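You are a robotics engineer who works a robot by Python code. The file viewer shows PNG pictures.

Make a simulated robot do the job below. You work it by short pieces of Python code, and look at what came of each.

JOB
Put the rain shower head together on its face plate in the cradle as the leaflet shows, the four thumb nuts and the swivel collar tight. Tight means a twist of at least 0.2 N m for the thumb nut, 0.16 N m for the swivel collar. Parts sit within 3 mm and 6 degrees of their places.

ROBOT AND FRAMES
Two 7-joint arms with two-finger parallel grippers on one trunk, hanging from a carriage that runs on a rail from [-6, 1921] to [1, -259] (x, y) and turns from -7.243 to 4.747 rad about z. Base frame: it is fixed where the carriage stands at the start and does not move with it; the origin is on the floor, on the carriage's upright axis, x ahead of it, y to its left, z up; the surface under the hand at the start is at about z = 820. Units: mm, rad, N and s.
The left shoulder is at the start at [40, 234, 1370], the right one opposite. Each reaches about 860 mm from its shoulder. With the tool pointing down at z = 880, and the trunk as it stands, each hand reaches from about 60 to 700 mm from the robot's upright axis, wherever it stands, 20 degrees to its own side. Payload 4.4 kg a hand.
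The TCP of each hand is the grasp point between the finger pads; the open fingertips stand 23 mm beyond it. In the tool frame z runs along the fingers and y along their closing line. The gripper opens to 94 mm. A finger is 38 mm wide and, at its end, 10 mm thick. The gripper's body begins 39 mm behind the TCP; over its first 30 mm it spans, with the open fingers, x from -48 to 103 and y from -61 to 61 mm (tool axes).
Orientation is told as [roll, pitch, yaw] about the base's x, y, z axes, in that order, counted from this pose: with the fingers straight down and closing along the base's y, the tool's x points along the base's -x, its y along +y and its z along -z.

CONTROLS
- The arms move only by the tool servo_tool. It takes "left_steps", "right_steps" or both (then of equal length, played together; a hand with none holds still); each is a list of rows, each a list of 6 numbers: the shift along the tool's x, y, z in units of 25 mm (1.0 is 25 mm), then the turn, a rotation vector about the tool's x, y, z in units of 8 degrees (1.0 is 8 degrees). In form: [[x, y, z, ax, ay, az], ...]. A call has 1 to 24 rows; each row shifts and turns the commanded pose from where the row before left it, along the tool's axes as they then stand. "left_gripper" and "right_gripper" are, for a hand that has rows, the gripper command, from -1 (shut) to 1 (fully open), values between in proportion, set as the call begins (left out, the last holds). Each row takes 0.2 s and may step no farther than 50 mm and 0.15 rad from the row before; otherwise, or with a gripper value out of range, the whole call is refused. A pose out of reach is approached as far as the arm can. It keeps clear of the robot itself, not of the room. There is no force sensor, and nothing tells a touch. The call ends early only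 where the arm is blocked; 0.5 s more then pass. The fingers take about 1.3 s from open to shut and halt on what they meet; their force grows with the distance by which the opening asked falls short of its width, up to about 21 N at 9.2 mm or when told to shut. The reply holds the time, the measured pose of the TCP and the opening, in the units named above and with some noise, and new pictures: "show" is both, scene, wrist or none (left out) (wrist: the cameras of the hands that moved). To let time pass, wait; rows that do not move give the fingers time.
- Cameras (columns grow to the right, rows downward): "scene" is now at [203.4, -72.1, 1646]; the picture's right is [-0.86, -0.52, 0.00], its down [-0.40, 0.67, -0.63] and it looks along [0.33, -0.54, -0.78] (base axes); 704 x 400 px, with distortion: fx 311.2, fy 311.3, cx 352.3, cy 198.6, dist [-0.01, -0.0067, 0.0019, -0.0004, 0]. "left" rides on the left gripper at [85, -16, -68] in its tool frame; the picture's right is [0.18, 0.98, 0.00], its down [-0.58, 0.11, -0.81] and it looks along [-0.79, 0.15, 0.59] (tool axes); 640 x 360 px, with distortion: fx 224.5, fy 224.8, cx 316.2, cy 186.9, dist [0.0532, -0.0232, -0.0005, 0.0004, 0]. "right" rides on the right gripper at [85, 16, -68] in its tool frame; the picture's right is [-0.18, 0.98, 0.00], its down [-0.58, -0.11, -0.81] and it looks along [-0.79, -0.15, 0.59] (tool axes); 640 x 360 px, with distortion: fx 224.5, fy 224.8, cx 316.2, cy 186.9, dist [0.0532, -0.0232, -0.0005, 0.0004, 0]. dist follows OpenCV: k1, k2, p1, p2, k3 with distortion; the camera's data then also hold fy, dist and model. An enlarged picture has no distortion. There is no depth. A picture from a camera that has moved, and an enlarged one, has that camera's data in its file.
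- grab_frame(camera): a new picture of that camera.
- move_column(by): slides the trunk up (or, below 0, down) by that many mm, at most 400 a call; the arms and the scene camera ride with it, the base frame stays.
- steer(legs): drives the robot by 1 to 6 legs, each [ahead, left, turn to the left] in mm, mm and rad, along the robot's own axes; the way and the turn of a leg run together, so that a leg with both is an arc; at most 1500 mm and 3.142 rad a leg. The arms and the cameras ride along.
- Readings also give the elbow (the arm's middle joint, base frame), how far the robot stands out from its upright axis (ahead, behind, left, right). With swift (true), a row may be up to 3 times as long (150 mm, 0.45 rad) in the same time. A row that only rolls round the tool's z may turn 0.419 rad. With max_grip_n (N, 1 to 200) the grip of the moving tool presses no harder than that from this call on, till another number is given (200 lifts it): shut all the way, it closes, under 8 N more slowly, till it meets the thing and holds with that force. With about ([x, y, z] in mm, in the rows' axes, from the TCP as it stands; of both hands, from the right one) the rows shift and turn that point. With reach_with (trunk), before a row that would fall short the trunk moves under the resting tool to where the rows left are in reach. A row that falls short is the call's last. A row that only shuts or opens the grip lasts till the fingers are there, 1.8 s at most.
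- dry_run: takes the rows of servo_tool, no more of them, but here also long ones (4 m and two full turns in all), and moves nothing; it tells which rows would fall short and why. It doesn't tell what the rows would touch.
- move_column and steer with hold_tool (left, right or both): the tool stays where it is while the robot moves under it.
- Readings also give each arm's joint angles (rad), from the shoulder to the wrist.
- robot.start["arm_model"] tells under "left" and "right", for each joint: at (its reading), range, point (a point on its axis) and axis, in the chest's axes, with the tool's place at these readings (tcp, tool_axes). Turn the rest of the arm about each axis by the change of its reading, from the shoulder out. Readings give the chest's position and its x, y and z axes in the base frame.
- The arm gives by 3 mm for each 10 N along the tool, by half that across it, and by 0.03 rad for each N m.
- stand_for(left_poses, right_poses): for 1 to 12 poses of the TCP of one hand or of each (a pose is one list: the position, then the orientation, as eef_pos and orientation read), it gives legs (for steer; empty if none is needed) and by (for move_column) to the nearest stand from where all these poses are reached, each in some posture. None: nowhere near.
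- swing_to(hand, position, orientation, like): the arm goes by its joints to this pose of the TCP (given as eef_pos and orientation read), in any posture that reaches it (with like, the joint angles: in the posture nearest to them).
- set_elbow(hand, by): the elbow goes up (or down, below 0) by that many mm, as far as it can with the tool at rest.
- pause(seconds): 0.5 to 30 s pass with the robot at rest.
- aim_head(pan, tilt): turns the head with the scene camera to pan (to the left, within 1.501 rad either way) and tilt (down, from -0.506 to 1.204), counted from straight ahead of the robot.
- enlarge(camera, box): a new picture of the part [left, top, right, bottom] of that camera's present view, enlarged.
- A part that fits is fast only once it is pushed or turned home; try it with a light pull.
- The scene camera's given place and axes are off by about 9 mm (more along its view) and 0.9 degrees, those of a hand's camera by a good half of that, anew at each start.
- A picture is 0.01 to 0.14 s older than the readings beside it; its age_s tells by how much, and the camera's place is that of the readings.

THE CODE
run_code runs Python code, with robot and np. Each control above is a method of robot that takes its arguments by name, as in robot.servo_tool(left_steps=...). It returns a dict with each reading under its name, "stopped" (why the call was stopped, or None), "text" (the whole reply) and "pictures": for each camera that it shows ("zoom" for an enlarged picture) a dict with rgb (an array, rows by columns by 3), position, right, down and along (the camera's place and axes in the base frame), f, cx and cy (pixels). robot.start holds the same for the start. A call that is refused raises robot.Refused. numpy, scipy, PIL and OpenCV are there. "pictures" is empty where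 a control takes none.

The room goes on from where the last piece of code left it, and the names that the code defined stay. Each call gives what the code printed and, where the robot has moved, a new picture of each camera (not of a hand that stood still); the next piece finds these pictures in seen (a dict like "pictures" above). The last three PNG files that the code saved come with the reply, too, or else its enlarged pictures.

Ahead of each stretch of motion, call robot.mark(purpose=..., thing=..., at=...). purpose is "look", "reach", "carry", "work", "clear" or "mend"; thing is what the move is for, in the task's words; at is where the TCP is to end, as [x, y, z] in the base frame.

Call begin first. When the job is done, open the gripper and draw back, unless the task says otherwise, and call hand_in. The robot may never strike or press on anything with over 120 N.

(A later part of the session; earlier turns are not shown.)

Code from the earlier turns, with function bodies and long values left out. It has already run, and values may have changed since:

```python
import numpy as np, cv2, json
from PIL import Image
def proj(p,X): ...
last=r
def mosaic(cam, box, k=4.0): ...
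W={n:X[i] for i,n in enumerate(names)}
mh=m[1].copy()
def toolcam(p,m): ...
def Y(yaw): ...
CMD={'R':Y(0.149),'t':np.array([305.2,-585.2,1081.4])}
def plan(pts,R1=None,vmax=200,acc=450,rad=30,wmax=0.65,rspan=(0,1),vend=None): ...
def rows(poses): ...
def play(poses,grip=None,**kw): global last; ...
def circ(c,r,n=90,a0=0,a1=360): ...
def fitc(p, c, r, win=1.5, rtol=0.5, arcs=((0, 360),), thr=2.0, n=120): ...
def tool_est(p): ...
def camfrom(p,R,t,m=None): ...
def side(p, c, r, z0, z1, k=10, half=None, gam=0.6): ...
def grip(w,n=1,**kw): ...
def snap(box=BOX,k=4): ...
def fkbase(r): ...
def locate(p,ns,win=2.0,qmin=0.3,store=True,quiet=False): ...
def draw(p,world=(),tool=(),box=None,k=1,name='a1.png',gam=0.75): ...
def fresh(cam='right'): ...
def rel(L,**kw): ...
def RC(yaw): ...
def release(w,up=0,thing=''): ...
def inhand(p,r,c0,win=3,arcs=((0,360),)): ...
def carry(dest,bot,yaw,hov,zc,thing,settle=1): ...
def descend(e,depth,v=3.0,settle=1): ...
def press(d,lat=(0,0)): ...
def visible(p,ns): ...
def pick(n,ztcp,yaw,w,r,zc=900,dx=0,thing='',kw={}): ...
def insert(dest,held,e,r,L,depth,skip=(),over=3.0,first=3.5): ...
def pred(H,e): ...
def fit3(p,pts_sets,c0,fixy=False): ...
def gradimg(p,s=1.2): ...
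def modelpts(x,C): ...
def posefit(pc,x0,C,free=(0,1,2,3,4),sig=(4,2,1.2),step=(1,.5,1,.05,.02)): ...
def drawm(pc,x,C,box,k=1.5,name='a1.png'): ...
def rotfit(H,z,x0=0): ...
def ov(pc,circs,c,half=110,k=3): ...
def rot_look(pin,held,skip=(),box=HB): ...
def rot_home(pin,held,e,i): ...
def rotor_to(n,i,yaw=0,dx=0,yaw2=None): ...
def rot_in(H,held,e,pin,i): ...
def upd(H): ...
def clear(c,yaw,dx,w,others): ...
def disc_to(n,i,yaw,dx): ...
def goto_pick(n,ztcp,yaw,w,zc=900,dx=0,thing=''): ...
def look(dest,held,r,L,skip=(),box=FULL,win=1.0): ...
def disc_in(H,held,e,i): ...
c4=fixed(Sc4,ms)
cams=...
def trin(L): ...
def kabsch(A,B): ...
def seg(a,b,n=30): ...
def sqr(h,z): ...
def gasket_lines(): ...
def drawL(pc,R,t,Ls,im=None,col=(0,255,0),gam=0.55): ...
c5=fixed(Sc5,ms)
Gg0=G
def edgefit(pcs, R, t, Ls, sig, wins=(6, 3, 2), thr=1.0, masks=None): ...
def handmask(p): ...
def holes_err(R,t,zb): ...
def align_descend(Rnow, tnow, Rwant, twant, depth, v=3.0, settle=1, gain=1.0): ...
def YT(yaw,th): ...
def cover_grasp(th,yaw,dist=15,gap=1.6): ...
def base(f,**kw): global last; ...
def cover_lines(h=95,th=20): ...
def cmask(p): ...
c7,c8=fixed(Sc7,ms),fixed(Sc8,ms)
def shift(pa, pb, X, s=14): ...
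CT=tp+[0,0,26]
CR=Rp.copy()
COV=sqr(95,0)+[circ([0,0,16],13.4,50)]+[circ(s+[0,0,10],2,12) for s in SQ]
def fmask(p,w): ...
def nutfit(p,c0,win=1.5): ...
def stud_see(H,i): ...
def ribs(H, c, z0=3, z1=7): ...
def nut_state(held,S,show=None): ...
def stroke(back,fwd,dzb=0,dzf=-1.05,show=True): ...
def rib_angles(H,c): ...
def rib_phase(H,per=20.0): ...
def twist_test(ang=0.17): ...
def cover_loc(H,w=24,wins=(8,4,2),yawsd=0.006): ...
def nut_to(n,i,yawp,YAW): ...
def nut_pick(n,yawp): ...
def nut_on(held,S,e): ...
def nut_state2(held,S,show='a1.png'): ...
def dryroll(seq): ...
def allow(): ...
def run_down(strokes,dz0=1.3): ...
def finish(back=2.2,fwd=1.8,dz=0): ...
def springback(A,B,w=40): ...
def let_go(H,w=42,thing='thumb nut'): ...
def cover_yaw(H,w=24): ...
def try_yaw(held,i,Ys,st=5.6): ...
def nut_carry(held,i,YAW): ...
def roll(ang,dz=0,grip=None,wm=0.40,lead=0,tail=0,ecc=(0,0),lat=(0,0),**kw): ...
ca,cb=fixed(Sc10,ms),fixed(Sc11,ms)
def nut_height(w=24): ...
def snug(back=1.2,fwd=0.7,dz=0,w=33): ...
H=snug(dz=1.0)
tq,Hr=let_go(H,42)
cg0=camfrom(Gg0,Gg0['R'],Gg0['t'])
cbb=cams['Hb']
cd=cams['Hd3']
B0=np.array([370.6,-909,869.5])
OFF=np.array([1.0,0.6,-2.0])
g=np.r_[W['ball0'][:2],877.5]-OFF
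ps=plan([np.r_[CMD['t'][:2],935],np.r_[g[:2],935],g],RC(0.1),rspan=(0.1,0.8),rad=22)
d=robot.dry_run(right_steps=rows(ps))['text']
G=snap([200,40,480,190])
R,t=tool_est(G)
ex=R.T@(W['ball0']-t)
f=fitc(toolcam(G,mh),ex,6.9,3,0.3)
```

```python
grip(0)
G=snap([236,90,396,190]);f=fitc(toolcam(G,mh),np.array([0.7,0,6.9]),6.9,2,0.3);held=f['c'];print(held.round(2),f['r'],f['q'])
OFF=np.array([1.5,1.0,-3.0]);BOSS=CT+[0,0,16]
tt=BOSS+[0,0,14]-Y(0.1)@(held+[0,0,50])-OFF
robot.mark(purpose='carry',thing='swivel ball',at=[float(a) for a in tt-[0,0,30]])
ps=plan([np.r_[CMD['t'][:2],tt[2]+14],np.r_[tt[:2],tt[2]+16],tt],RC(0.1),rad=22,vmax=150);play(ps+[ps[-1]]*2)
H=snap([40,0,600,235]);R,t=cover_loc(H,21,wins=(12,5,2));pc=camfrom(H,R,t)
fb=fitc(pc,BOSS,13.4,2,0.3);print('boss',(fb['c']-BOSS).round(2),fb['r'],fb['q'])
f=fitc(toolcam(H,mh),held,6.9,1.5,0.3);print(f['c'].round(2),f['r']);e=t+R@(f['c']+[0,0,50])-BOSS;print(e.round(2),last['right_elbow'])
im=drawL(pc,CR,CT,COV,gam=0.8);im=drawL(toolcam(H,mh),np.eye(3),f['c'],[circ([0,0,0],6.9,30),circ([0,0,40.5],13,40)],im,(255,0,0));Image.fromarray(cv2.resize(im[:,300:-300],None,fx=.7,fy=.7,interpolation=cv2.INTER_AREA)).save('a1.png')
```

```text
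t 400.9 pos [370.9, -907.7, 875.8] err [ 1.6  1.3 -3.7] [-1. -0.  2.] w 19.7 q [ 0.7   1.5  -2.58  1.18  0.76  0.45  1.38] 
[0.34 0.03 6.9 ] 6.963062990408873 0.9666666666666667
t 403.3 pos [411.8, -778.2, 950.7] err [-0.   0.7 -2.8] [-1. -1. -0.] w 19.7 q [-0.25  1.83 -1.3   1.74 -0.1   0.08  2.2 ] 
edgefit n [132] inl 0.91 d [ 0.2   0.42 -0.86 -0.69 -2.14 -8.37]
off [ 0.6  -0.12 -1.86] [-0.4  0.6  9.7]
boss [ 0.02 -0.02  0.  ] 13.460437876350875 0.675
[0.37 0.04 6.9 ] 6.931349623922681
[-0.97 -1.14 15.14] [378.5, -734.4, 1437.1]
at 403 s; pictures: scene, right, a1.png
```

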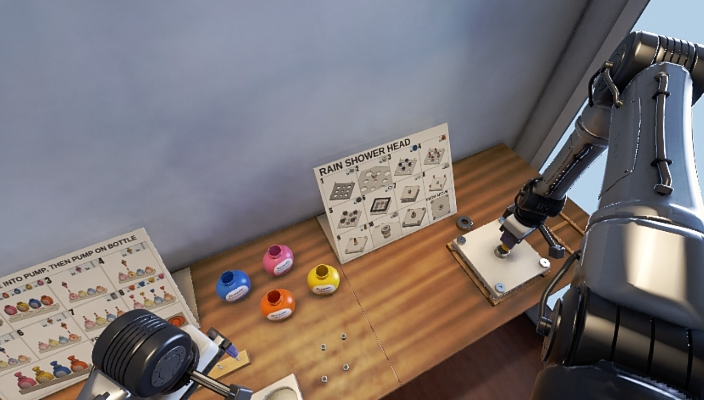

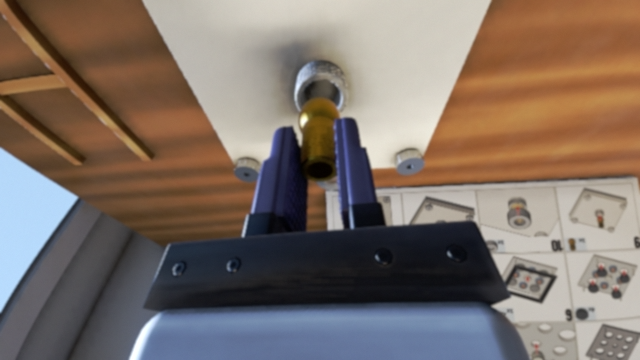

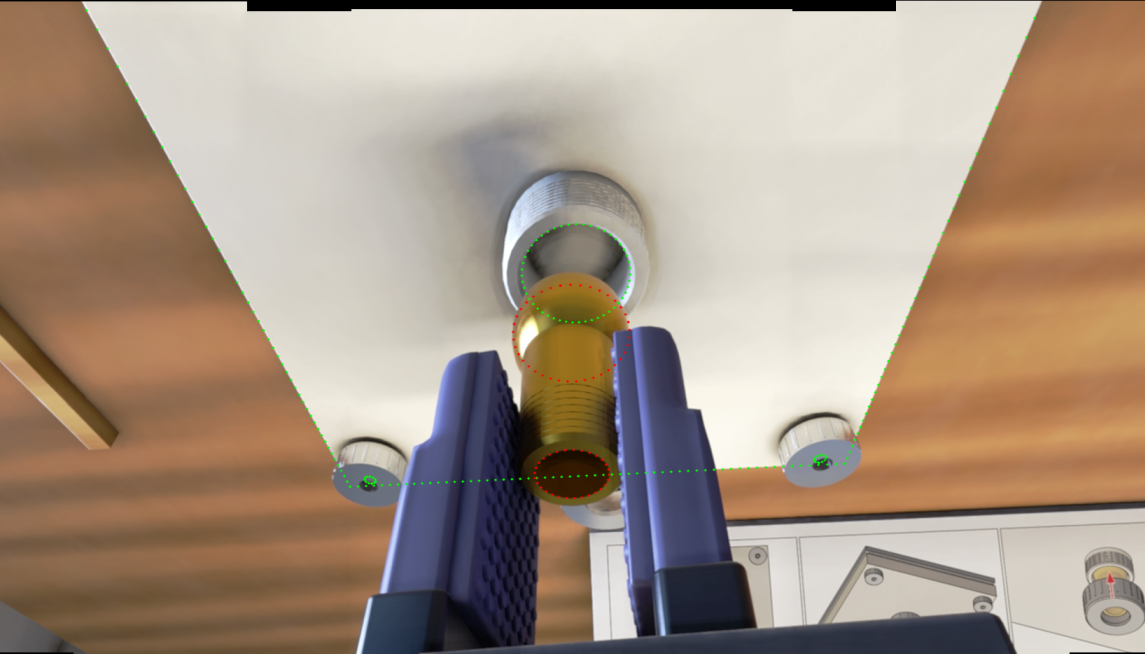

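```python
descend(e*[0.85,0.85,1],14.5,v=5.0)
def ball_state():
    H=snap([40,0,600,235]);R,t=cover_loc(H,21,wins=(12,5,2));f=fitc(toolcam(H,mh),held,6.9,1.5,0.3);e=t+R@(f['c']+[0,0,50])-BOSS;print(f['c'].round(2),round(f['r'],2),'bottom-boss top',e.round(2))
    draw(H,box=[260,50,380,190],k=1,gam=0.7);return H,e
H,e=ball_state()
```

```text
t 404.9 pos [413.1, -776.5, 920.8] err [ 0.5  1.4 -3. ] [ 1. -1.  2.] w 19.7 q [-0.37  1.76 -1.18  1.68 -0.12  0.07  2.22] 
edgefit n [102] inl 0.94 d [ 0.88  1.18 -1.01  0.97 -1.98 -7.74]
off [-0.37  0.36 -1.41] [ 0.1  1.  10.6]
[0.36 0.04 6.9 ] 6.93 bottom-boss top [ -1.13   0.34 -14.05]
at 405 s; pictures: scene, right, a1.png
```

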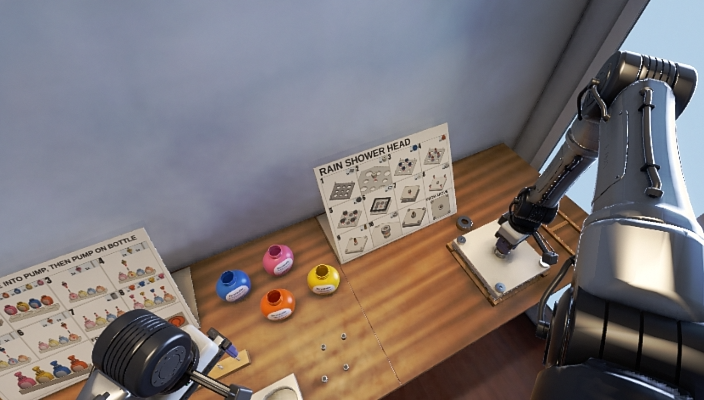

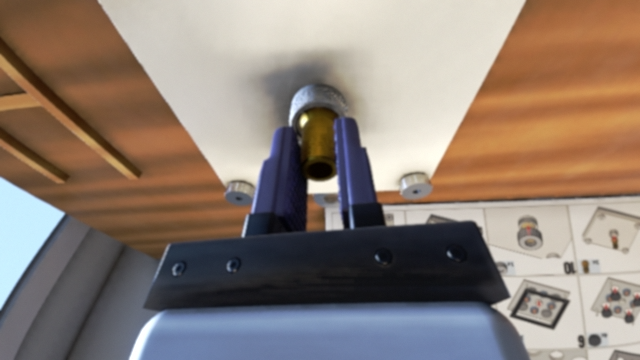

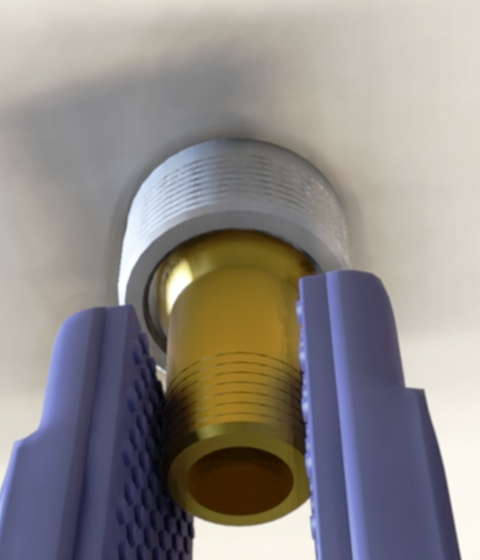

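```python
rel([[0.4,-0.1,-2],[0.5,-0.1,-4.2],[0.5,-0.1,-4.2]])
H,e=ball_state()
```

```text
t 405.6 pos [414.6, -777.2, 918.9] err [ 1.5  0.8 -0.7] [-0.  1.  2.] w 19.7 q [-0.39  1.76 -1.16  1.67 -0.12  0.07  2.22] 
edgefit n [101] inl 0.95 d [ 0.74  0.2  -1.63 -0.19 -0.69 -7.32]
off [ 0.16 -0.11  0.74] [ 0.6  2.  10.3]
[0.37 0.04 6.9 ] 6.93 bottom-boss top [ -0.16  -0.2  -16.1 ]
at 406 s; pictures: scene, a1.png
```

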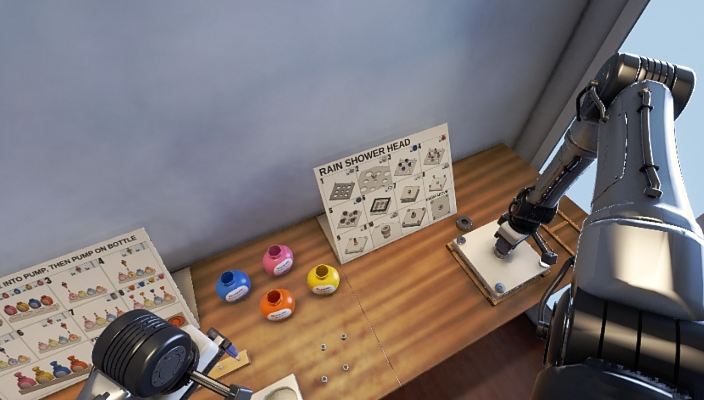

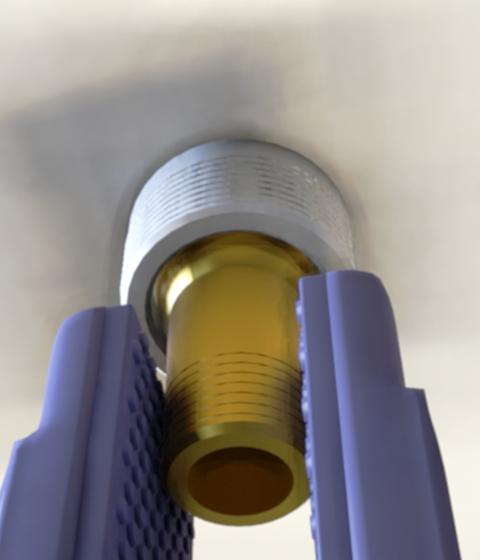

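```python
release(62,1.8,'swivel ball')
H=snap([40,0,600,235]);R,t=cover_loc(H,62,wins=(12,5,2));pc=camfrom(H,R,t)
f=fitc(pc,BOSS+[0,0,34],6.9,2.5,0.3);print('stem top off the axis',(f['c']-BOSS).round(2),f['r'],f['q'])
draw(H,box=[240,50,400,190],k=0.8,gam=0.7)
L=[]
for nm,p in (('Hd3',cd),('Sc2',cams['Sc2']),('Sc4',c4),('Sc7',c7),('Sc11',cb)):
    f=fitc(p,W['collar0'],11.8,2,1.0);f2=fitc(p,W['collar0'],22.0,2,1.0)
    print(nm,(f['c']-W['collar0']).round(2),round(f['r'],2),round(f['q'],2),(f2['c']-W['collar0']).round(2),round(f2['r'],2),round(f2['q'],2))
Image.fromarray(np.hstack([ov(cd,[circ(W['collar0'],22,60),circ(W['collar0'],11.8,40)],W['collar0']-[0,0,6],260,1),ov(c7,[circ(W['collar0'],22,60),circ(W['collar0'],11.8,40)],W['collar0']-[0,0,6],65,4)])).save('a2.png') if 0 else None
u,v=proj(cd,W['collar0'])[0];im=drawL(cd,np.eye(3),W['collar0'],[circ([0,0,0],22,60),circ([0,0,0],11.8,40)],gam=0.8);Image.fromarray(im[max(0,int(v)-260):int(v)+140,int(u)-260:int(u)+260]).save('a2.png')
```

```text
t 407.3 pos [414.6, -777.0, 918.6] err [ 1.5  1.  -2.8] [2. 1. 2.] w 62.0 q [-0.39  1.76 -1.16  1.67 -0.12  0.08  2.22] 
edgefit n [66] inl 0.94 d [ 0.9   0.15 -0.85 -0.07 -2.31 -7.33]
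off [ 0.03  0.09 -2.17] [ 2.1  4.1 10.4]
stem top off the axis [-0.21 -0.27 34.  ] 6.921167206282105 1.0
Hd3 [-0.43 -0.58  0.  ] 11.01 0.78 [-0.41 -0.52  0.  ] 21.78 0.88
Sc2 [0.18 0.55 0.  ] 10.27 0.79 [0.34 0.38 0.  ] 22.88 0.98
Sc4 [0.19 0.45 0.  ] 10.29 0.81 [0.39 0.31 0.  ] 22.88 0.99
Sc7 [ 0.89 -0.17  0.  ] 11.1 0.89 [0.32 0.75 0.  ] 22.91 0.95
Sc11 [-0.07  0.76  0.  ] 10.2 0.78 [0.06 0.48 0.  ] 22.91 0.96
at 407 s; pictures: scene, right, a1.png, a2.png
```

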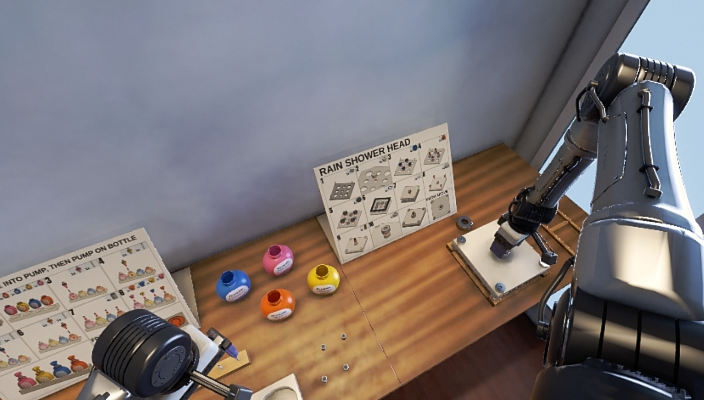

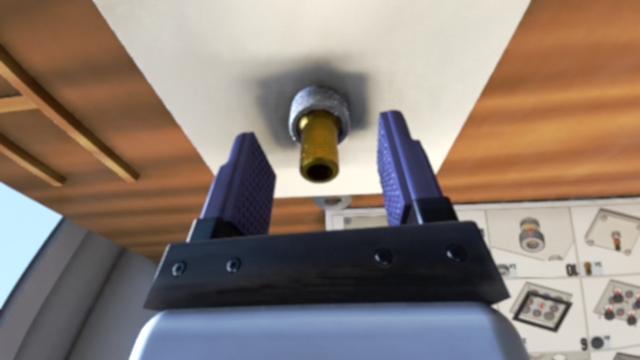

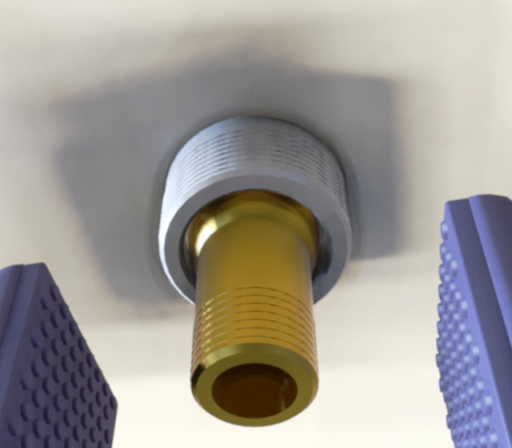

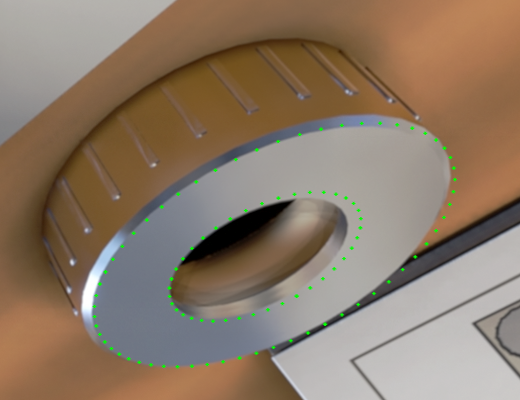

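```python
print(CMD, OFF)
print(last['text'] if isinstance(last,dict) and 'text' in last else last)
from PIL import Image
Image.fromarray(np.zeros((8,8,3),np.uint8)).save('s.png')
```

```text
{'R': array([[-9.95004165e-01, -9.98334166e-02, -9.81682251e-18],
       [-9.98334166e-02,  9.95004165e-01, -2.76143232e-17],
       [-1.25246115e-17,  2.64963197e-17, -1.00000000e+00]]), 't': array([ 413.1402199 , -778.01884899,  921.41418628])} [ 1.5  1.  -3. ]
time: 407.3
left_eef_pos: [389.3, -31.2, 1108.1]
left_orientation: [0.002, 0.0, 0.559]
left_grip_width: 93.9
left_joint angles: [1.136, 0.255, -1.342, 1.784, 1.176, -1.758, 1.442]
left_elbow: [160.4, 198.6, 1221.0]
right_eef_pos: [414.6, -777.0, 918.6]
right_orientation: [0.002, 0.001, 0.102]
right_grip_width: 62.0
right_joint angles: [-0.393, 1.756, -1.162, 1.669, -0.12, 0.077, 2.22]
right_elbow: [379.7, -735.3, 1402.6]
right joints allow a turn about the tool's z of: [2.094, -6.283]
trunk travel left (down, up): [-507.0, 263.0]
robot x, y, heading: [-0.4, -253.5, 0.557]
stands out: [496.0, 94.0, 361.0, 717.0]
chest position: [1.6, -256.4, 1370.2]
chest axes: [[0.8479, 0.5301, 0.0], [-0.5301, 0.8479, 0.0], [0.0, 0.0, 1.0]]
head pan, tilt: [-1.028, 0.89]
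at 407 s; pictures: s.png
```

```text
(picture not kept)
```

```python
Image.fromarray(np.zeros((8,8,3),np.uint8)).save('s.png')
```

```text
at 407 s; pictures: s.png
```

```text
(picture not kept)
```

```python
print({k:np.round(v,1) for k,v in W.items()})
r=robot.grab_frame(camera='scene')
Image.fromarray(cv2.resize(r['pictures']['scene']['rgb'],None,fx=2,fy=2,interpolation=cv2.INTER_CUBIC)).save('s.png')
```

```text
{'white': array([ 410.2, -477.1,  842.2]), 'nut1': array([ 441.4, -379.2,  832.4]), 'nut2': array([ 445.8, -433.3,  832.4]), 'nut3': array([ 447.6, -537.5,  832.4]), 'nut4': array([ 565.8, -552.9,  832.4]), 'disc1': array([ 514.1, -467.4,  838.5]), 'disc2': array([ 509.1, -533.9,  838.5]), 'disc3': array([ 372.6, -623.6,  838.5]), 'disc4': array([ 307.7, -468.8,  838.5]), 'cup1': array([ 376.1, -388.2,  839.3]), 'cup2': array([ 382.2, -557.2,  839.3]), 'cup3': array([ 441.6, -600.6,  839.3]), 'cup4': array([ 310.1, -593.7,  839.3]), 'rot1': array([ 310.4, -391.4,  837.2]), 'rot2': array([ 363.5, -453.9,  837.2]), 'rot3': array([ 495.5, -631.2,  837.2]), 'rot4': array([ 292.7, -655.4,  837.2]), 'hole1': array([ 462.8, -727.8,  837.6]), 'hole2': array([ 465. , -777.8,  837.6]), 'hole3': array([ 463.1, -827.8,  837.6]), 'hole4': array([ 412.8, -725.9,  837.6]), 'hole5': array([ 413. , -777.9,  837.6]), 'hole6': array([ 413.1, -829.9,  837.6]), 'hole7': array([ 362.8, -728. ,  837.6]), 'hole8': array([ 361. , -778.1,  837.6]), 'hole9': array([ 363.2, -828. ,  837.6]), 'cov1': array([ 563.8, -882.3,  839.5]), 'cov2': array([  596.4, -1039.1,   839.5]), 'cov3': array([  753. , -1006.5,   839.5]), 'cov4': array([ 720.4, -849.7,  839.5]), 'boss0': array([ 658.8, -945. ,  852. ]), 'gas1': array([ 461.1, -995.8,  837.1]), 'gas2': array([  462.9, -1143.7,   837.1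]), 'gas3': array([ 297.9, -994.4,  837.1]), 'gas4': array([  304.2, -1143.6,   837.1]), 'ball0': array([ 370.3, -908.4,  869.4]), 'collar0': array([ 553. , -770.5,  842.4]), 'stud1': array([ 492.3, -698.7,  873.6]), 'stud2': array([ 492.8, -858.5,  873.6]), 'stud3': array([ 333.6, -858.9,  873.6]), 'stud4': array([ 332.9, -699.1,  873.6]), 'pc2': array([ 465.5, -777.4,  846.6]), 'pc4': array([ 412.3, -726.3,  846.6]), 'pc6': array([ 413.3, -830.2,  846.6]), 'pc8': array([ 360.8, -777.5,  846.6]), 'pd1': array([ 463.4, -728. ,  845.6]), 'pd9': array([ 363.2, -828. ,  845.6]), 'st0': array([ 492.7, -697.7,  873.6]), 'st1': array([ 493.2, -857.7,  873.6]), 'st2': array([ 332.7, -698.1,  873.6]), 'st3': array([ 333.2, -858.1,  873.6]), 'pd3': array([ 463.7, -827.9,  845.6]), 'pd7': array([ 362.9, -727.7,  845.6])}
at 407 s; pictures: s.png
```

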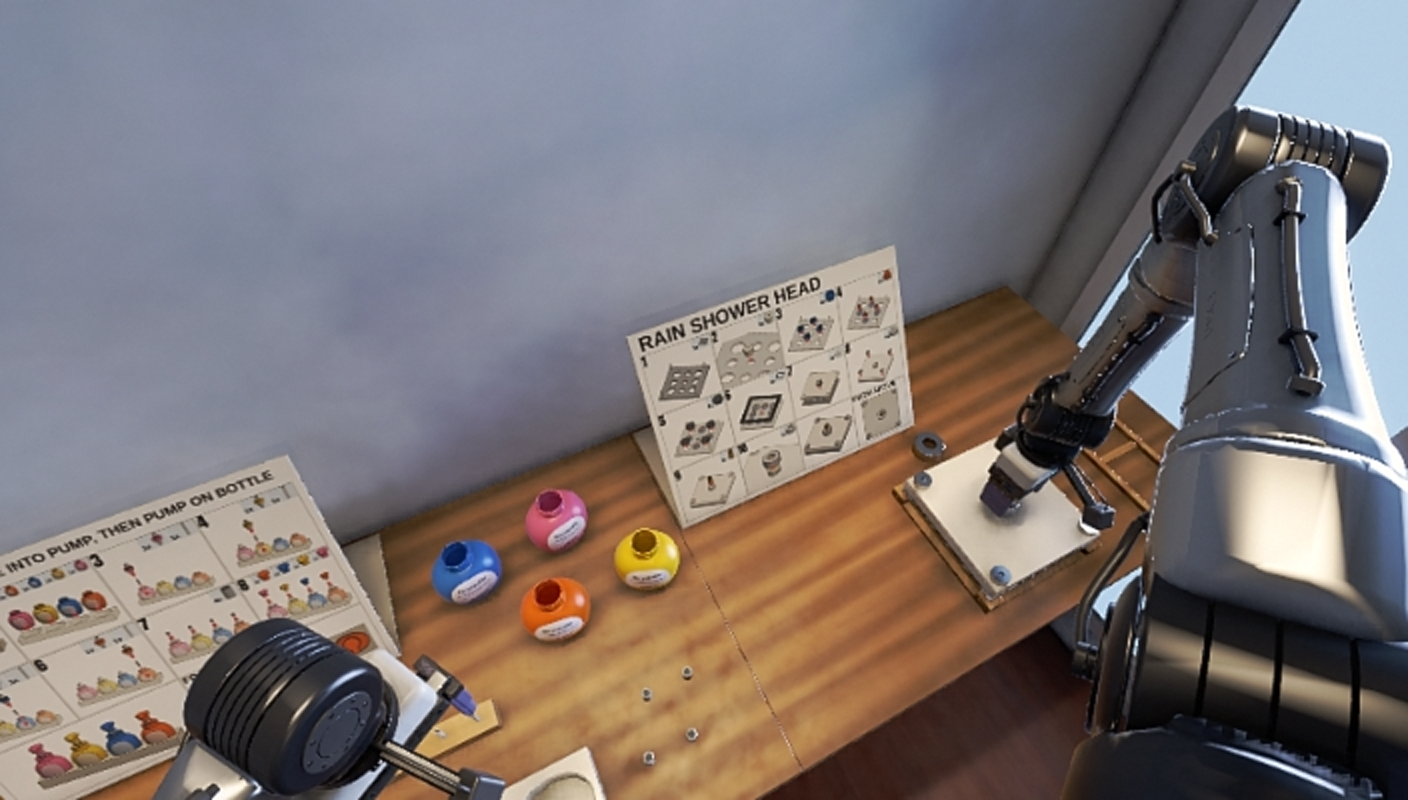

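```python
z=mosaic('scene',[350,185,480,255],6)
Image.fromarray((255*(z['rgb']/255.)**0.8).astype(np.uint8)).save('a1.png')
c0=np.array([553.1,-770.3,842.5])
ps=plan([CMD['t']*[1,1,0]+[0,0,965],np.r_[c0[:2]-OFF[:2],965],np.r_[c0[:2]-OFF[:2],890]],RC(0.35),rad=30,rspan=(0.2,0.8))
for R,t in ps: print((t+OFF).round(1))
print(robot.dry_run(right_steps=rows(ps))['text'])
```

```text
[ 414.6 -777.   930.6]
[ 425.2 -776.5  957. ]
[ 461.9 -774.7  962. ]
[ 499.6 -772.9  962. ]
[ 537.  -771.1  959.8]
[ 553.1 -770.3  928.9]
[ 553.1 -770.3  899.2]
[ 553.1 -770.3  887. ]
every row is in reach
at 407 s; pictures: scene, a1.png
```

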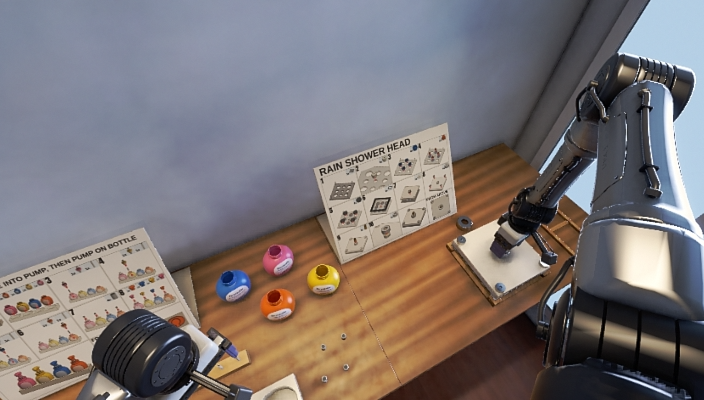

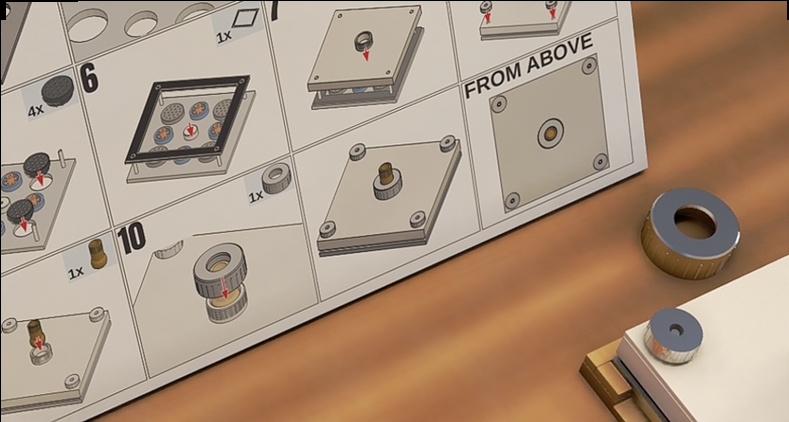

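```python
robot.mark(purpose='reach',thing='swivel collar',at=[553.1,-770.3,853.5])
ps=plan([CMD['t']*[1,1,0]+[0,0,958],np.r_[c0[:2]-OFF[:2],958],np.r_[c0[:2]-OFF[:2],880]],RC(0.35),rad=28,vmax=170,rspan=(0.25,0.8))
play(ps+[ps[-1]])
H=snap([200,60,440,230])
R,t=tool_est(H);print((t-CMD['t']).round(2))
pc=camfrom(H,R,t);H['R'],H['t']=R,t
f1=fitc(pc,c0,21.9,4,1.0);f2=fitc(pc,c0,11.0,4,0.8)
for f in(f1,f2):print(f['c'].round(2),round(f['r'],2),round(f['q'],2),round(f['rms'],2))
draw(H,world=[(f1['c'],f1['r']),(f2['c'],f2['r'])],name='a1.png');
```

```text
t 410.2 pos [552.2, -770.6, 877.3] err [ 0.6  0.7 -2.7] [-1. -0.  4.] w 62.0 q [-0.53  1.39 -0.36  1.2  -1.35  0.68  2.85] 
[ 1.03  0.94 -2.88]
[ 552.15 -772.5   842.5 ] 22.41 0.88 0.06
[ 553.02 -772.36  842.5 ] 10.9 0.98 0.03
at 410 s; pictures: scene, right, a1.png
```

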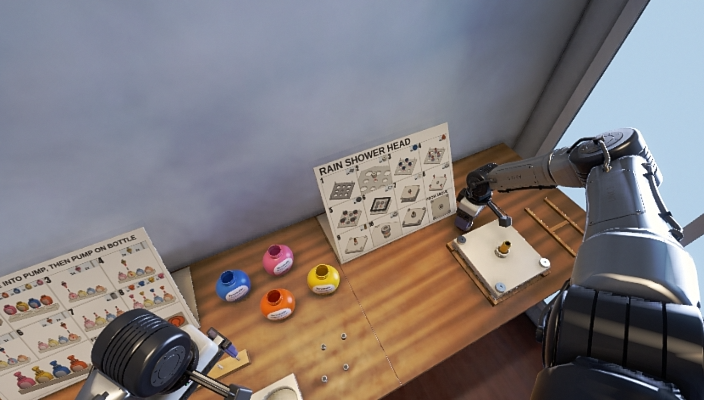

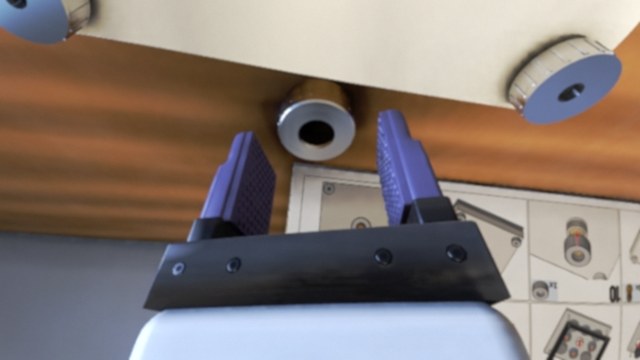

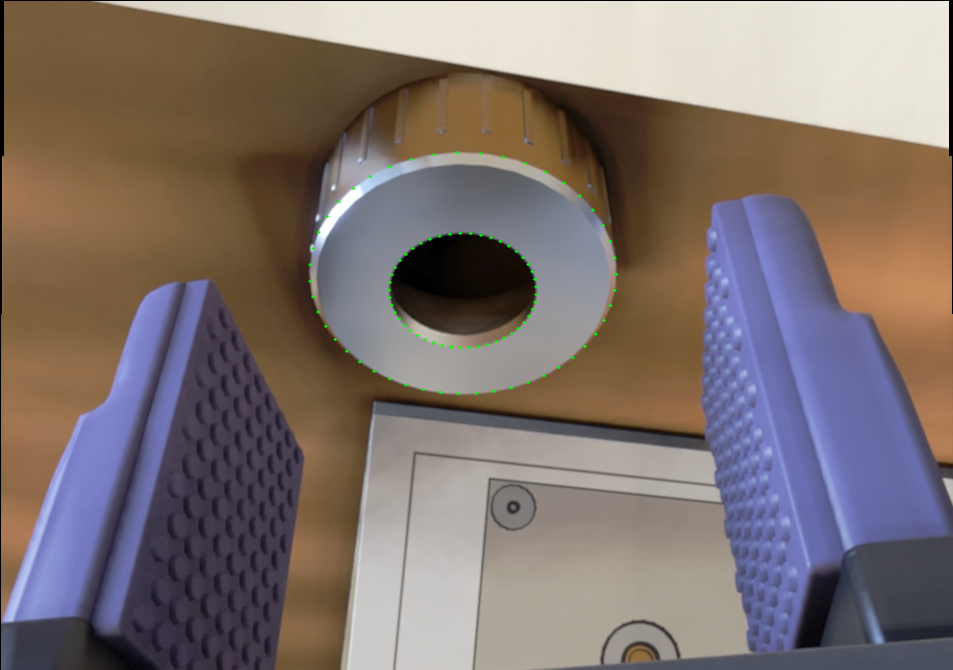

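```python
cc=np.array([552.9,-772.3,842.5])
d=np.r_[cc[:2],851.5]-t;print(d.round(2))
robot.mark(purpose='reach',thing='swivel collar',at=[552.9,-772.3,851.5])
rel([d*[.5,.5,.15],d*[1,1,.5],d*[1,1,.85],d,d])
grip(0)
H=snap([220,70,420,225])
c,f=inhand(H,10.9,np.array([0,0,9.0]),4);print(c.round(2),f['r'],f['q'],f['rms'])
pt=toolcam(H,mh)
f3=fitc(pt,np.r_[c[:2],c[2]],21.6,1,0.8,arcs=((-50,50),(130,230)));print(f3['c'].round(2),f3['r'],f3['q'])
draw(H,tool=[(c,10.9)],name='a1.png');
```

```text
[  0.27  -1.94 -25.62]
t 411.3 pos [553.7, -771.2, 851.6] err [ 1.8  2.  -2.8] [-1. -0.  4.] w 62.0 q [-0.44  1.28 -0.35  1.1  -1.45  0.74  2.82] 
t 412.7 pos [553.6, -771.3, 851.6] err [ 1.7  1.9 -2.8] [-1. -0.  4.] w 44.6 q [-0.44  1.28 -0.35  1.1  -1.45  0.74  2.82] 
[0.26 0.35 9.82] 10.899905542480267 0.8833333333333333 0.03427510197656632
[0.27 0.37 9.82] 21.54245910342476 1.0
at 413 s; pictures: scene, right, a1.png
```

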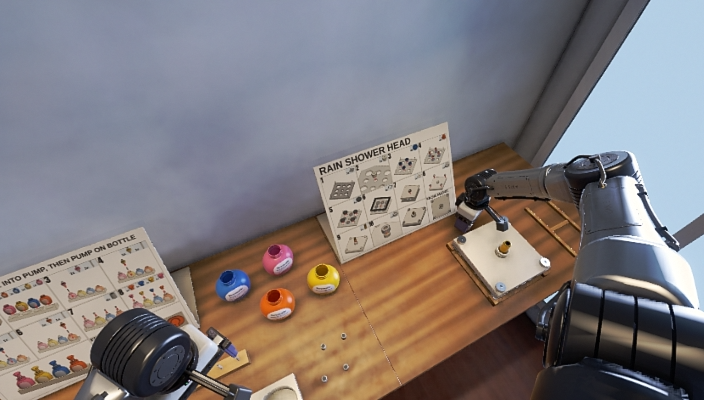

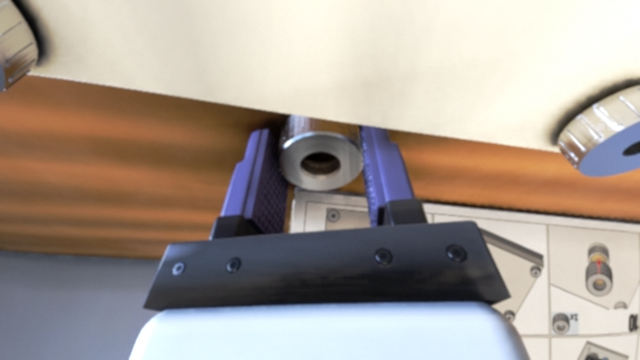

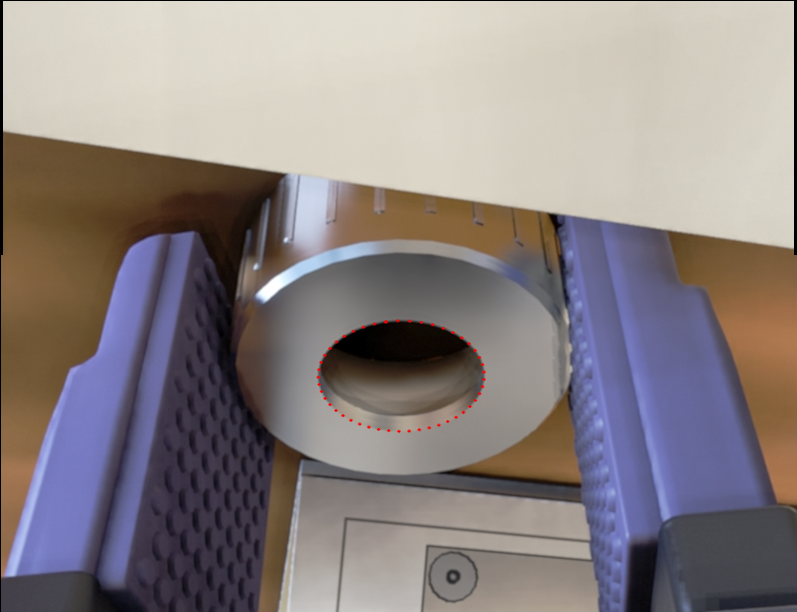

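```python
print(allow());ch=c.copy()
def carry_ps(yaw):
    Rw=RC(yaw);tt=np.r_[BOSS[:2]+[-0.2,-0.3],958]-OFF-np.r_[(Rw@ch)[:2],0]
    return plan([CMD['t']*[1,1,0]+[0,0,972],tt*[1,1,0]+[0,0,972],tt],Rw,rad=45,vmax=150,wmax=1.5,rspan=(0.15,0.95))
for yaw in(2.4,3.0,3.4):
    ps=carry_ps(yaw);print(yaw,len(ps),robot.dry_run(right_steps=rows(ps))['text'])
for R_,t_ in carry_ps(3.0): print((t_+OFF).round(1),np.round(np.arctan2(-R_[1,0],-R_[0,0]),2))
Image.fromarray(np.zeros((8,8,3),np.uint8)).save('s.png')
```

```text
[0.175, -5.76]
2.4 10 every row is in reach
3.0 12 every row is in reach
3.4 14 every row is in reach
[ 553.4 -772.2  863.4] 0.35
[ 553.4 -772.2  889.4] 0.36
[ 553.4 -772.2  911.3] 0.66
[ 552.8 -772.3  933.2] 0.95
[ 545.6 -772.5  953.6] 1.24
[ 528.1 -773.2  966.1] 1.54
[ 506.5 -774.1  969. ] 1.83
[ 484.7 -775.   969. ] 2.12
[ 462.8 -775.8  969. ] 2.42
[ 440.9 -776.7  968.7] 2.71
[ 419.3 -777.5  966.1] 3.0
[ 412.6 -777.8  958. ] 3.0
at 413 s; pictures: scene, s.png
```

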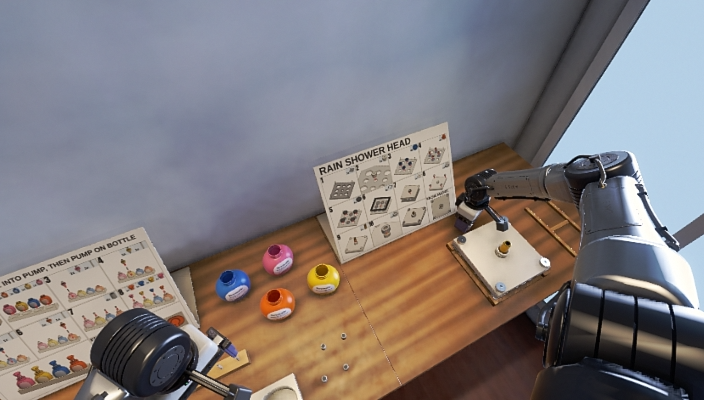

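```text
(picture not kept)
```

```python
robot.mark(purpose='carry',thing='swivel collar',at=[412.8,-778.0,903.0])
ps=carry_ps(3.0);play(ps+[ps[-1]]*2,swift=True)
print(allow())
H=snap([130,0,510,235])
R,t=tool_est(H);H['R'],H['t']=R,t;print((t-CMD['t']).round(2),t.round(1))
c,f=inhand(H,10.9,ch,2);print(c.round(2),f['r'],f['q'],f['rms'])
draw(H,world=[(BOSS+[0,0,34],6.9),(BOSS+[0,0,34],10.4),(BOSS,17.5)],tool=[(c,10.9)],name='a1.png');
```

```text
t 415.7 pos [412.3, -777.3, 958.8] err [ 1.2  1.5 -2.2] [-0. -1.  0.] w 44.6 q [ 0.06  1.85 -1.52  1.77 -0.91  0.14  0.05] 
[4.887, -3.316]
[ 1.48  0.88 -1.98] [ 412.6 -777.9  959. ]
[1.08 0.49 9.14] 10.900355706318853 0.8833333333333333 0.041519314776900865
at 416 s; pictures: scene, right, a1.png
```

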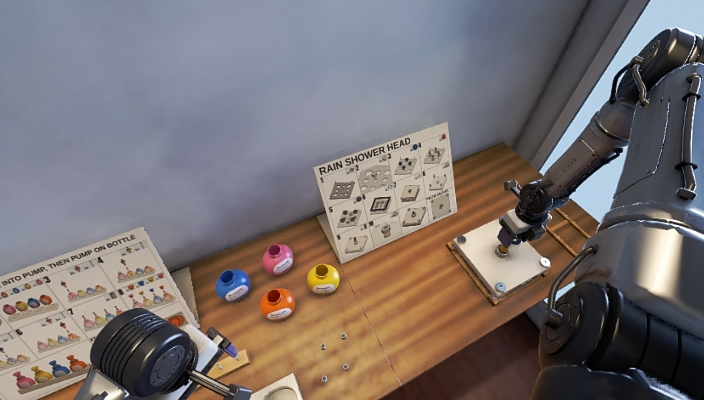

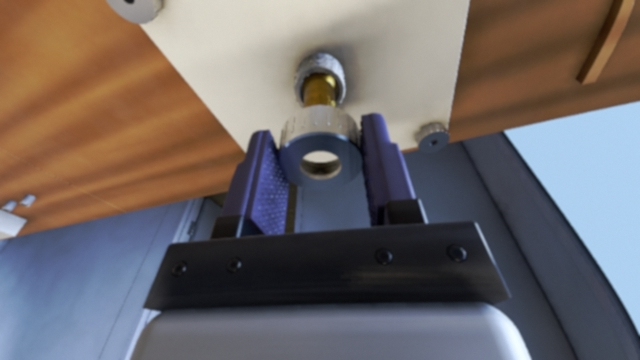

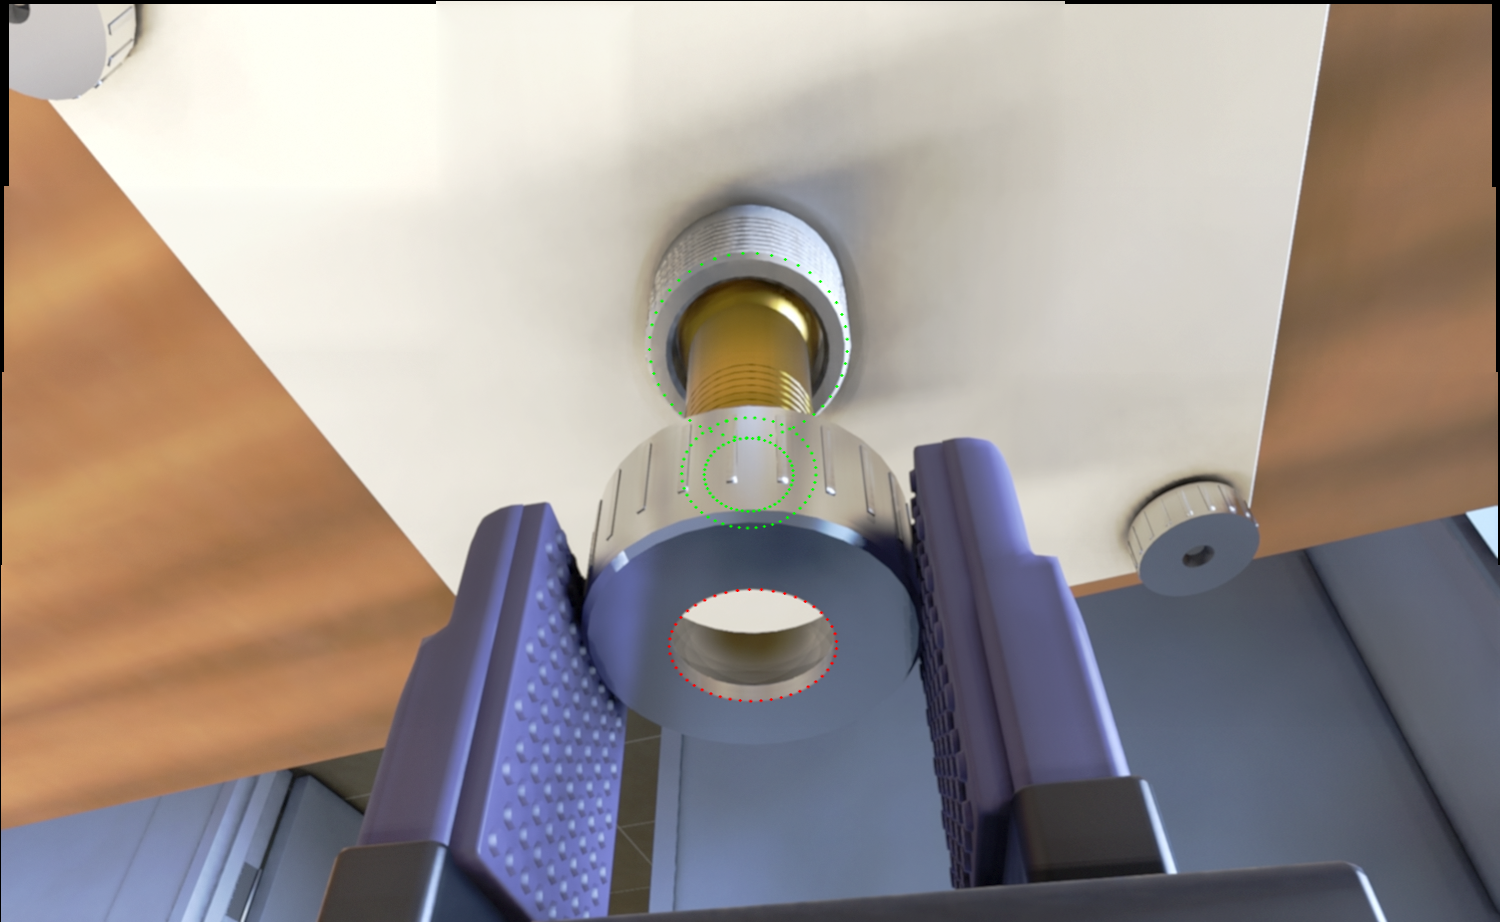

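```python
R2,t2=cover_loc(H,46)
pc=camfrom(H,R2,t2)
# view direction in the base frame -> visible arcs
a0=np.degrees(np.arctan2(*(pc['position']-BOSS)[1::-1]));print(a0)
for nm,cc_,r_,arcs in(('boss in',BOSS,13.4,((a0-120,a0+120),)),('boss out',BOSS,17.0,((a0-130,a0+130),)),('boss foot',CT,17.2,((a0-70,a0+70),))):
    f=fitc(pc,cc_,r_,1.5,0.8,arcs=arcs);print(nm,(f['c']-BOSS).round(2),round(f['r'],2),round(f['q'],2))
pt=toolcam(H,mh)
for z in(9.2,9.8,10.4):
    o=pt['position'];cz=o+(c-o)*(z-o[2])/(c[2]-o[2])
    f=fitc(pt,cz,10.9,0.8,0.3);f3=fitc(pt,cz,21.55,0.8,0.4,arcs=((-50,50),(130,230)));f4=fitc(pt,cz+[0,0,22],22.5,0.8,0.0,arcs=((-50,50),))
    print(z,f['c'].round(2),round(f['r'],2),f3['c'].round(2),round(f3['r'],2),round(f3['q'],2),f4['c'].round(2) if f4 else None)
print('collar centre in world',(t2+R2@ch).round(2),'boss',BOSS)
draw(H,world=[(BOSS,13.4),(BOSS,17.2),(BOSS+[0,0,22],10.4),(CT,17.2)],tool=[(ch,10.9),(ch,21.55),(ch+[0,0,22],22.5)],box=[265,35,375,195],k=1.6,name='a1.png');
```

```text
edgefit n [121] inl 0.79 d [ 0.33 -0.52 -0.11  4.1   0.42 -6.25]
off [ 1.15  1.4  -1.86] [-3.8  0.5  6.5]
-17.196804553530253
boss in [-0.84 -0.01  0.  ] 13.95 0.82
boss out [-1.02  0.61  0.  ] 17.24 1.0
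boss foot [ -0.56   0.38 -16.  ] 18.14 0.94
9.2 [1.02 0.48 9.2 ] 10.91 [0.97 0.48 9.2 ] 21.34 0.75 [-0.2   0.35 31.2 ]
9.8 [0.35 0.36 9.8 ] 10.99 [0.29 0.35 9.8 ] 21.51 0.72 [-0.61  0.19 31.8 ]
10.4 [-0.32  0.25 10.4 ] 11.08 [-0.37  0.24 10.4 ] 21.67 0.78 [-0.99  0.1  32.4 ]
collar centre in world [ 412.43 -777.83  949.32] boss [ 412.9795967  -777.8938712   879.55487062]
at 416 s; pictures: a1.png
```

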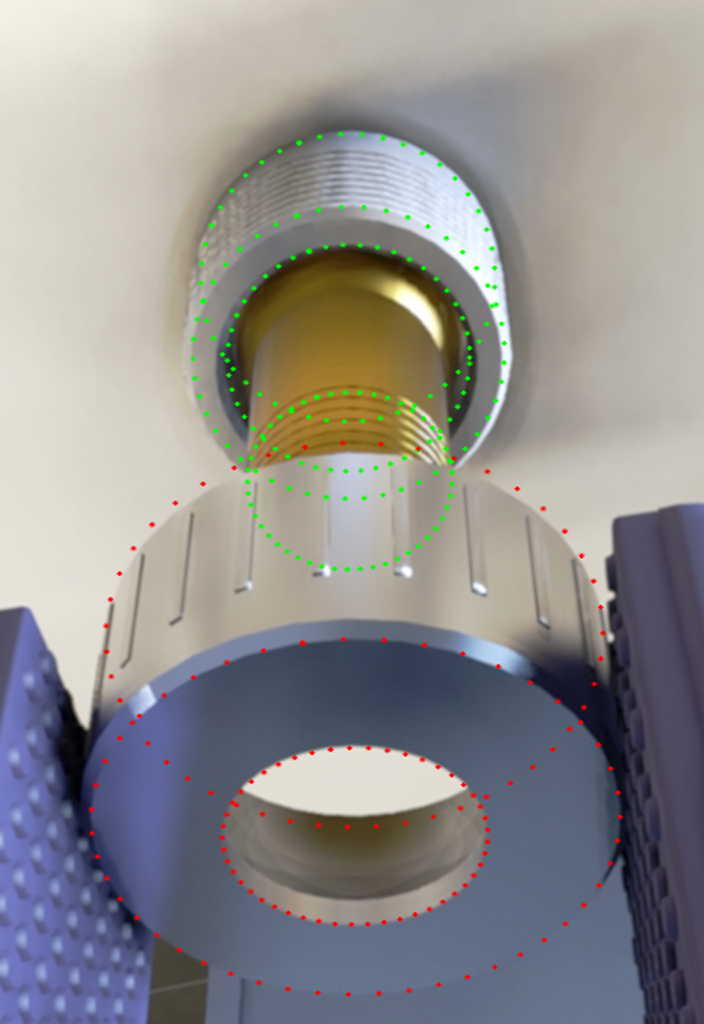

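```python
robot.mark(purpose='carry',thing='swivel collar',at=[412.5,-777.9,910.0])
rel([[0,0,-z] for z in(4,12,20,26,30,33,35.5,37.5,37.5)])
H=snap([130,0,510,235])
R2,t2=cover_loc(H,46)
c,f=inhand(H,11.0,ch,2);print(c.round(2),f['r'],f['q'],f['rms'])
pc=camfrom(H,R2,t2)
f=fitc(pc,BOSS+[0,0,34],6.9,2,0.3);print('stem bore',(f['c']-BOSS).round(2),f['r'],f['q'])
print('collar',(t2+R2@c-BOSS).round(2))
draw(H,world=[(f['c'],6.9),(CT,17.2)],tool=[(c,11)],box=[255,35,385,205],k=1.4,name='a1.png');
```

```text
t 417.7 pos [413.1, -777.6, 922.1] err [ 2.   1.2 -1.4] [ 0.  3. -4.] w 44.6 q [ 0.01  1.75 -1.49  1.68 -0.93  0.12  0.08] 
edgefit n [65] inl 0.93 d [-0.1   0.04  1.36 -0.4   0.51 -7.61]
off [ 2.75  0.93 -2.38] [1.3 1.2 4.5]
[-1.22  0.15 10.85] 11.027313237722527 0.49166666666666664 0.07027823885407418
stem bore [-0.66  0.19 34.  ] 6.831802734964715 0.8083333333333333
collar [-0.4   0.04 30.72]
at 418 s; pictures: scene, right, a1.png
```

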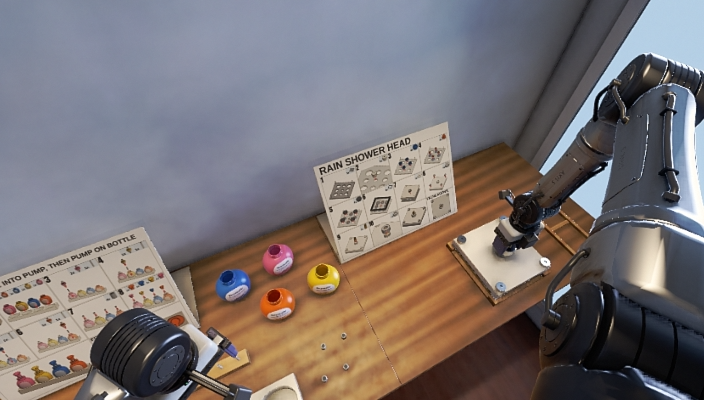

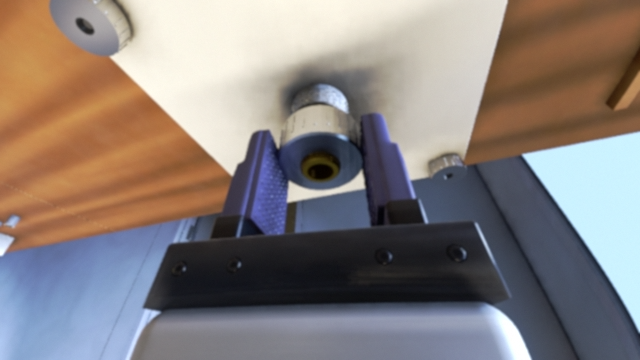

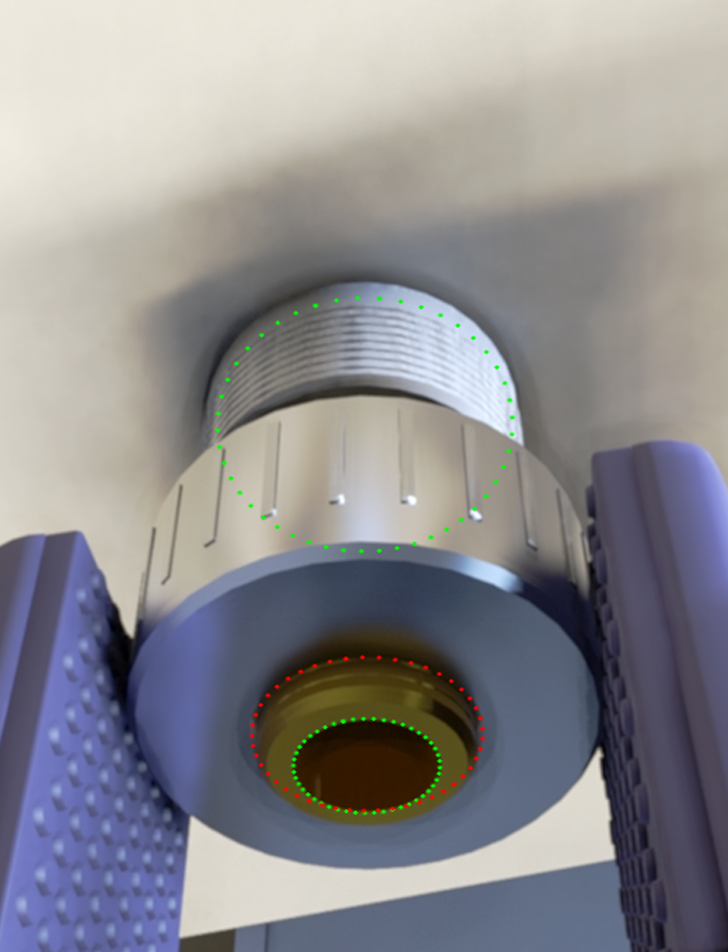

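```python
robot.mark(purpose='carry',thing='swivel collar',at=[412.5,-777.9,908.5])
rel([[-0.3,0,-3],[-0.6,0,-7],[-0.6,0,-10.5],[-0.6,0,-13],[-0.6,0,-14.5],[-0.6,0,-14.5]])
def colfit(H,c0):
    pt=toolcam(H,mh);f=fitc(pt,c0,21.5,2.5,0.6,arcs=((-55,55),(125,235)));o=pt['position'];c=o+(f['c']-o)*21.5/f['r']
    return c,f
def collook(w=46,name='a1.png'):
    H=snap([130,0,510,235]);R2,t2=cover_loc(H,w);pc=camfrom(H,R2,t2)
    c,f=colfit(H,ch)
    fs=fitc(pc,BOSS+[0,0,34],6.9,2,0.3);o=pc['position'];cs=o+(fs['c']-o)*6.9/fs['r']
    print('collar in tool',c.round(2),round(f['q'],2),'vs CT',(t2+R2@c-CT).round(2),'| stem',(fs['c']-CT).round(2),round(fs['r'],2),round(fs['q'],2),'tcp z',round(t2[2],1))
    draw(H,world=[(fs['c'],6.9),(CT,17.9)],tool=[(c,21.5)],box=[245,60,395,225],k=1.3,name=name);return H
H=collook()
```

```text
t 419.2 pos [412.4, -778.4, 906.8] err [ 1.9  0.4 -2.2] [ 1. -4. -2.] w 44.6 q [ 0.    1.71 -1.48  1.65 -0.94  0.1   0.08] 
edgefit n [53] inl 0.97 d [-0.39  0.09 -0.22 -0.19  0.95 -6.26]
off [ 3.27  0.61 -1.31] [ 1.7 -4.4  5.1]
collar in tool [3.58 0.83 7.76] 0.66 vs CT [ 4.23 -1.61 36.39] | stem [-0.46 -0.2  50.  ] 6.89 1.0 tcp z 907.7
at 419 s; pictures: scene, right, a1.png
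```

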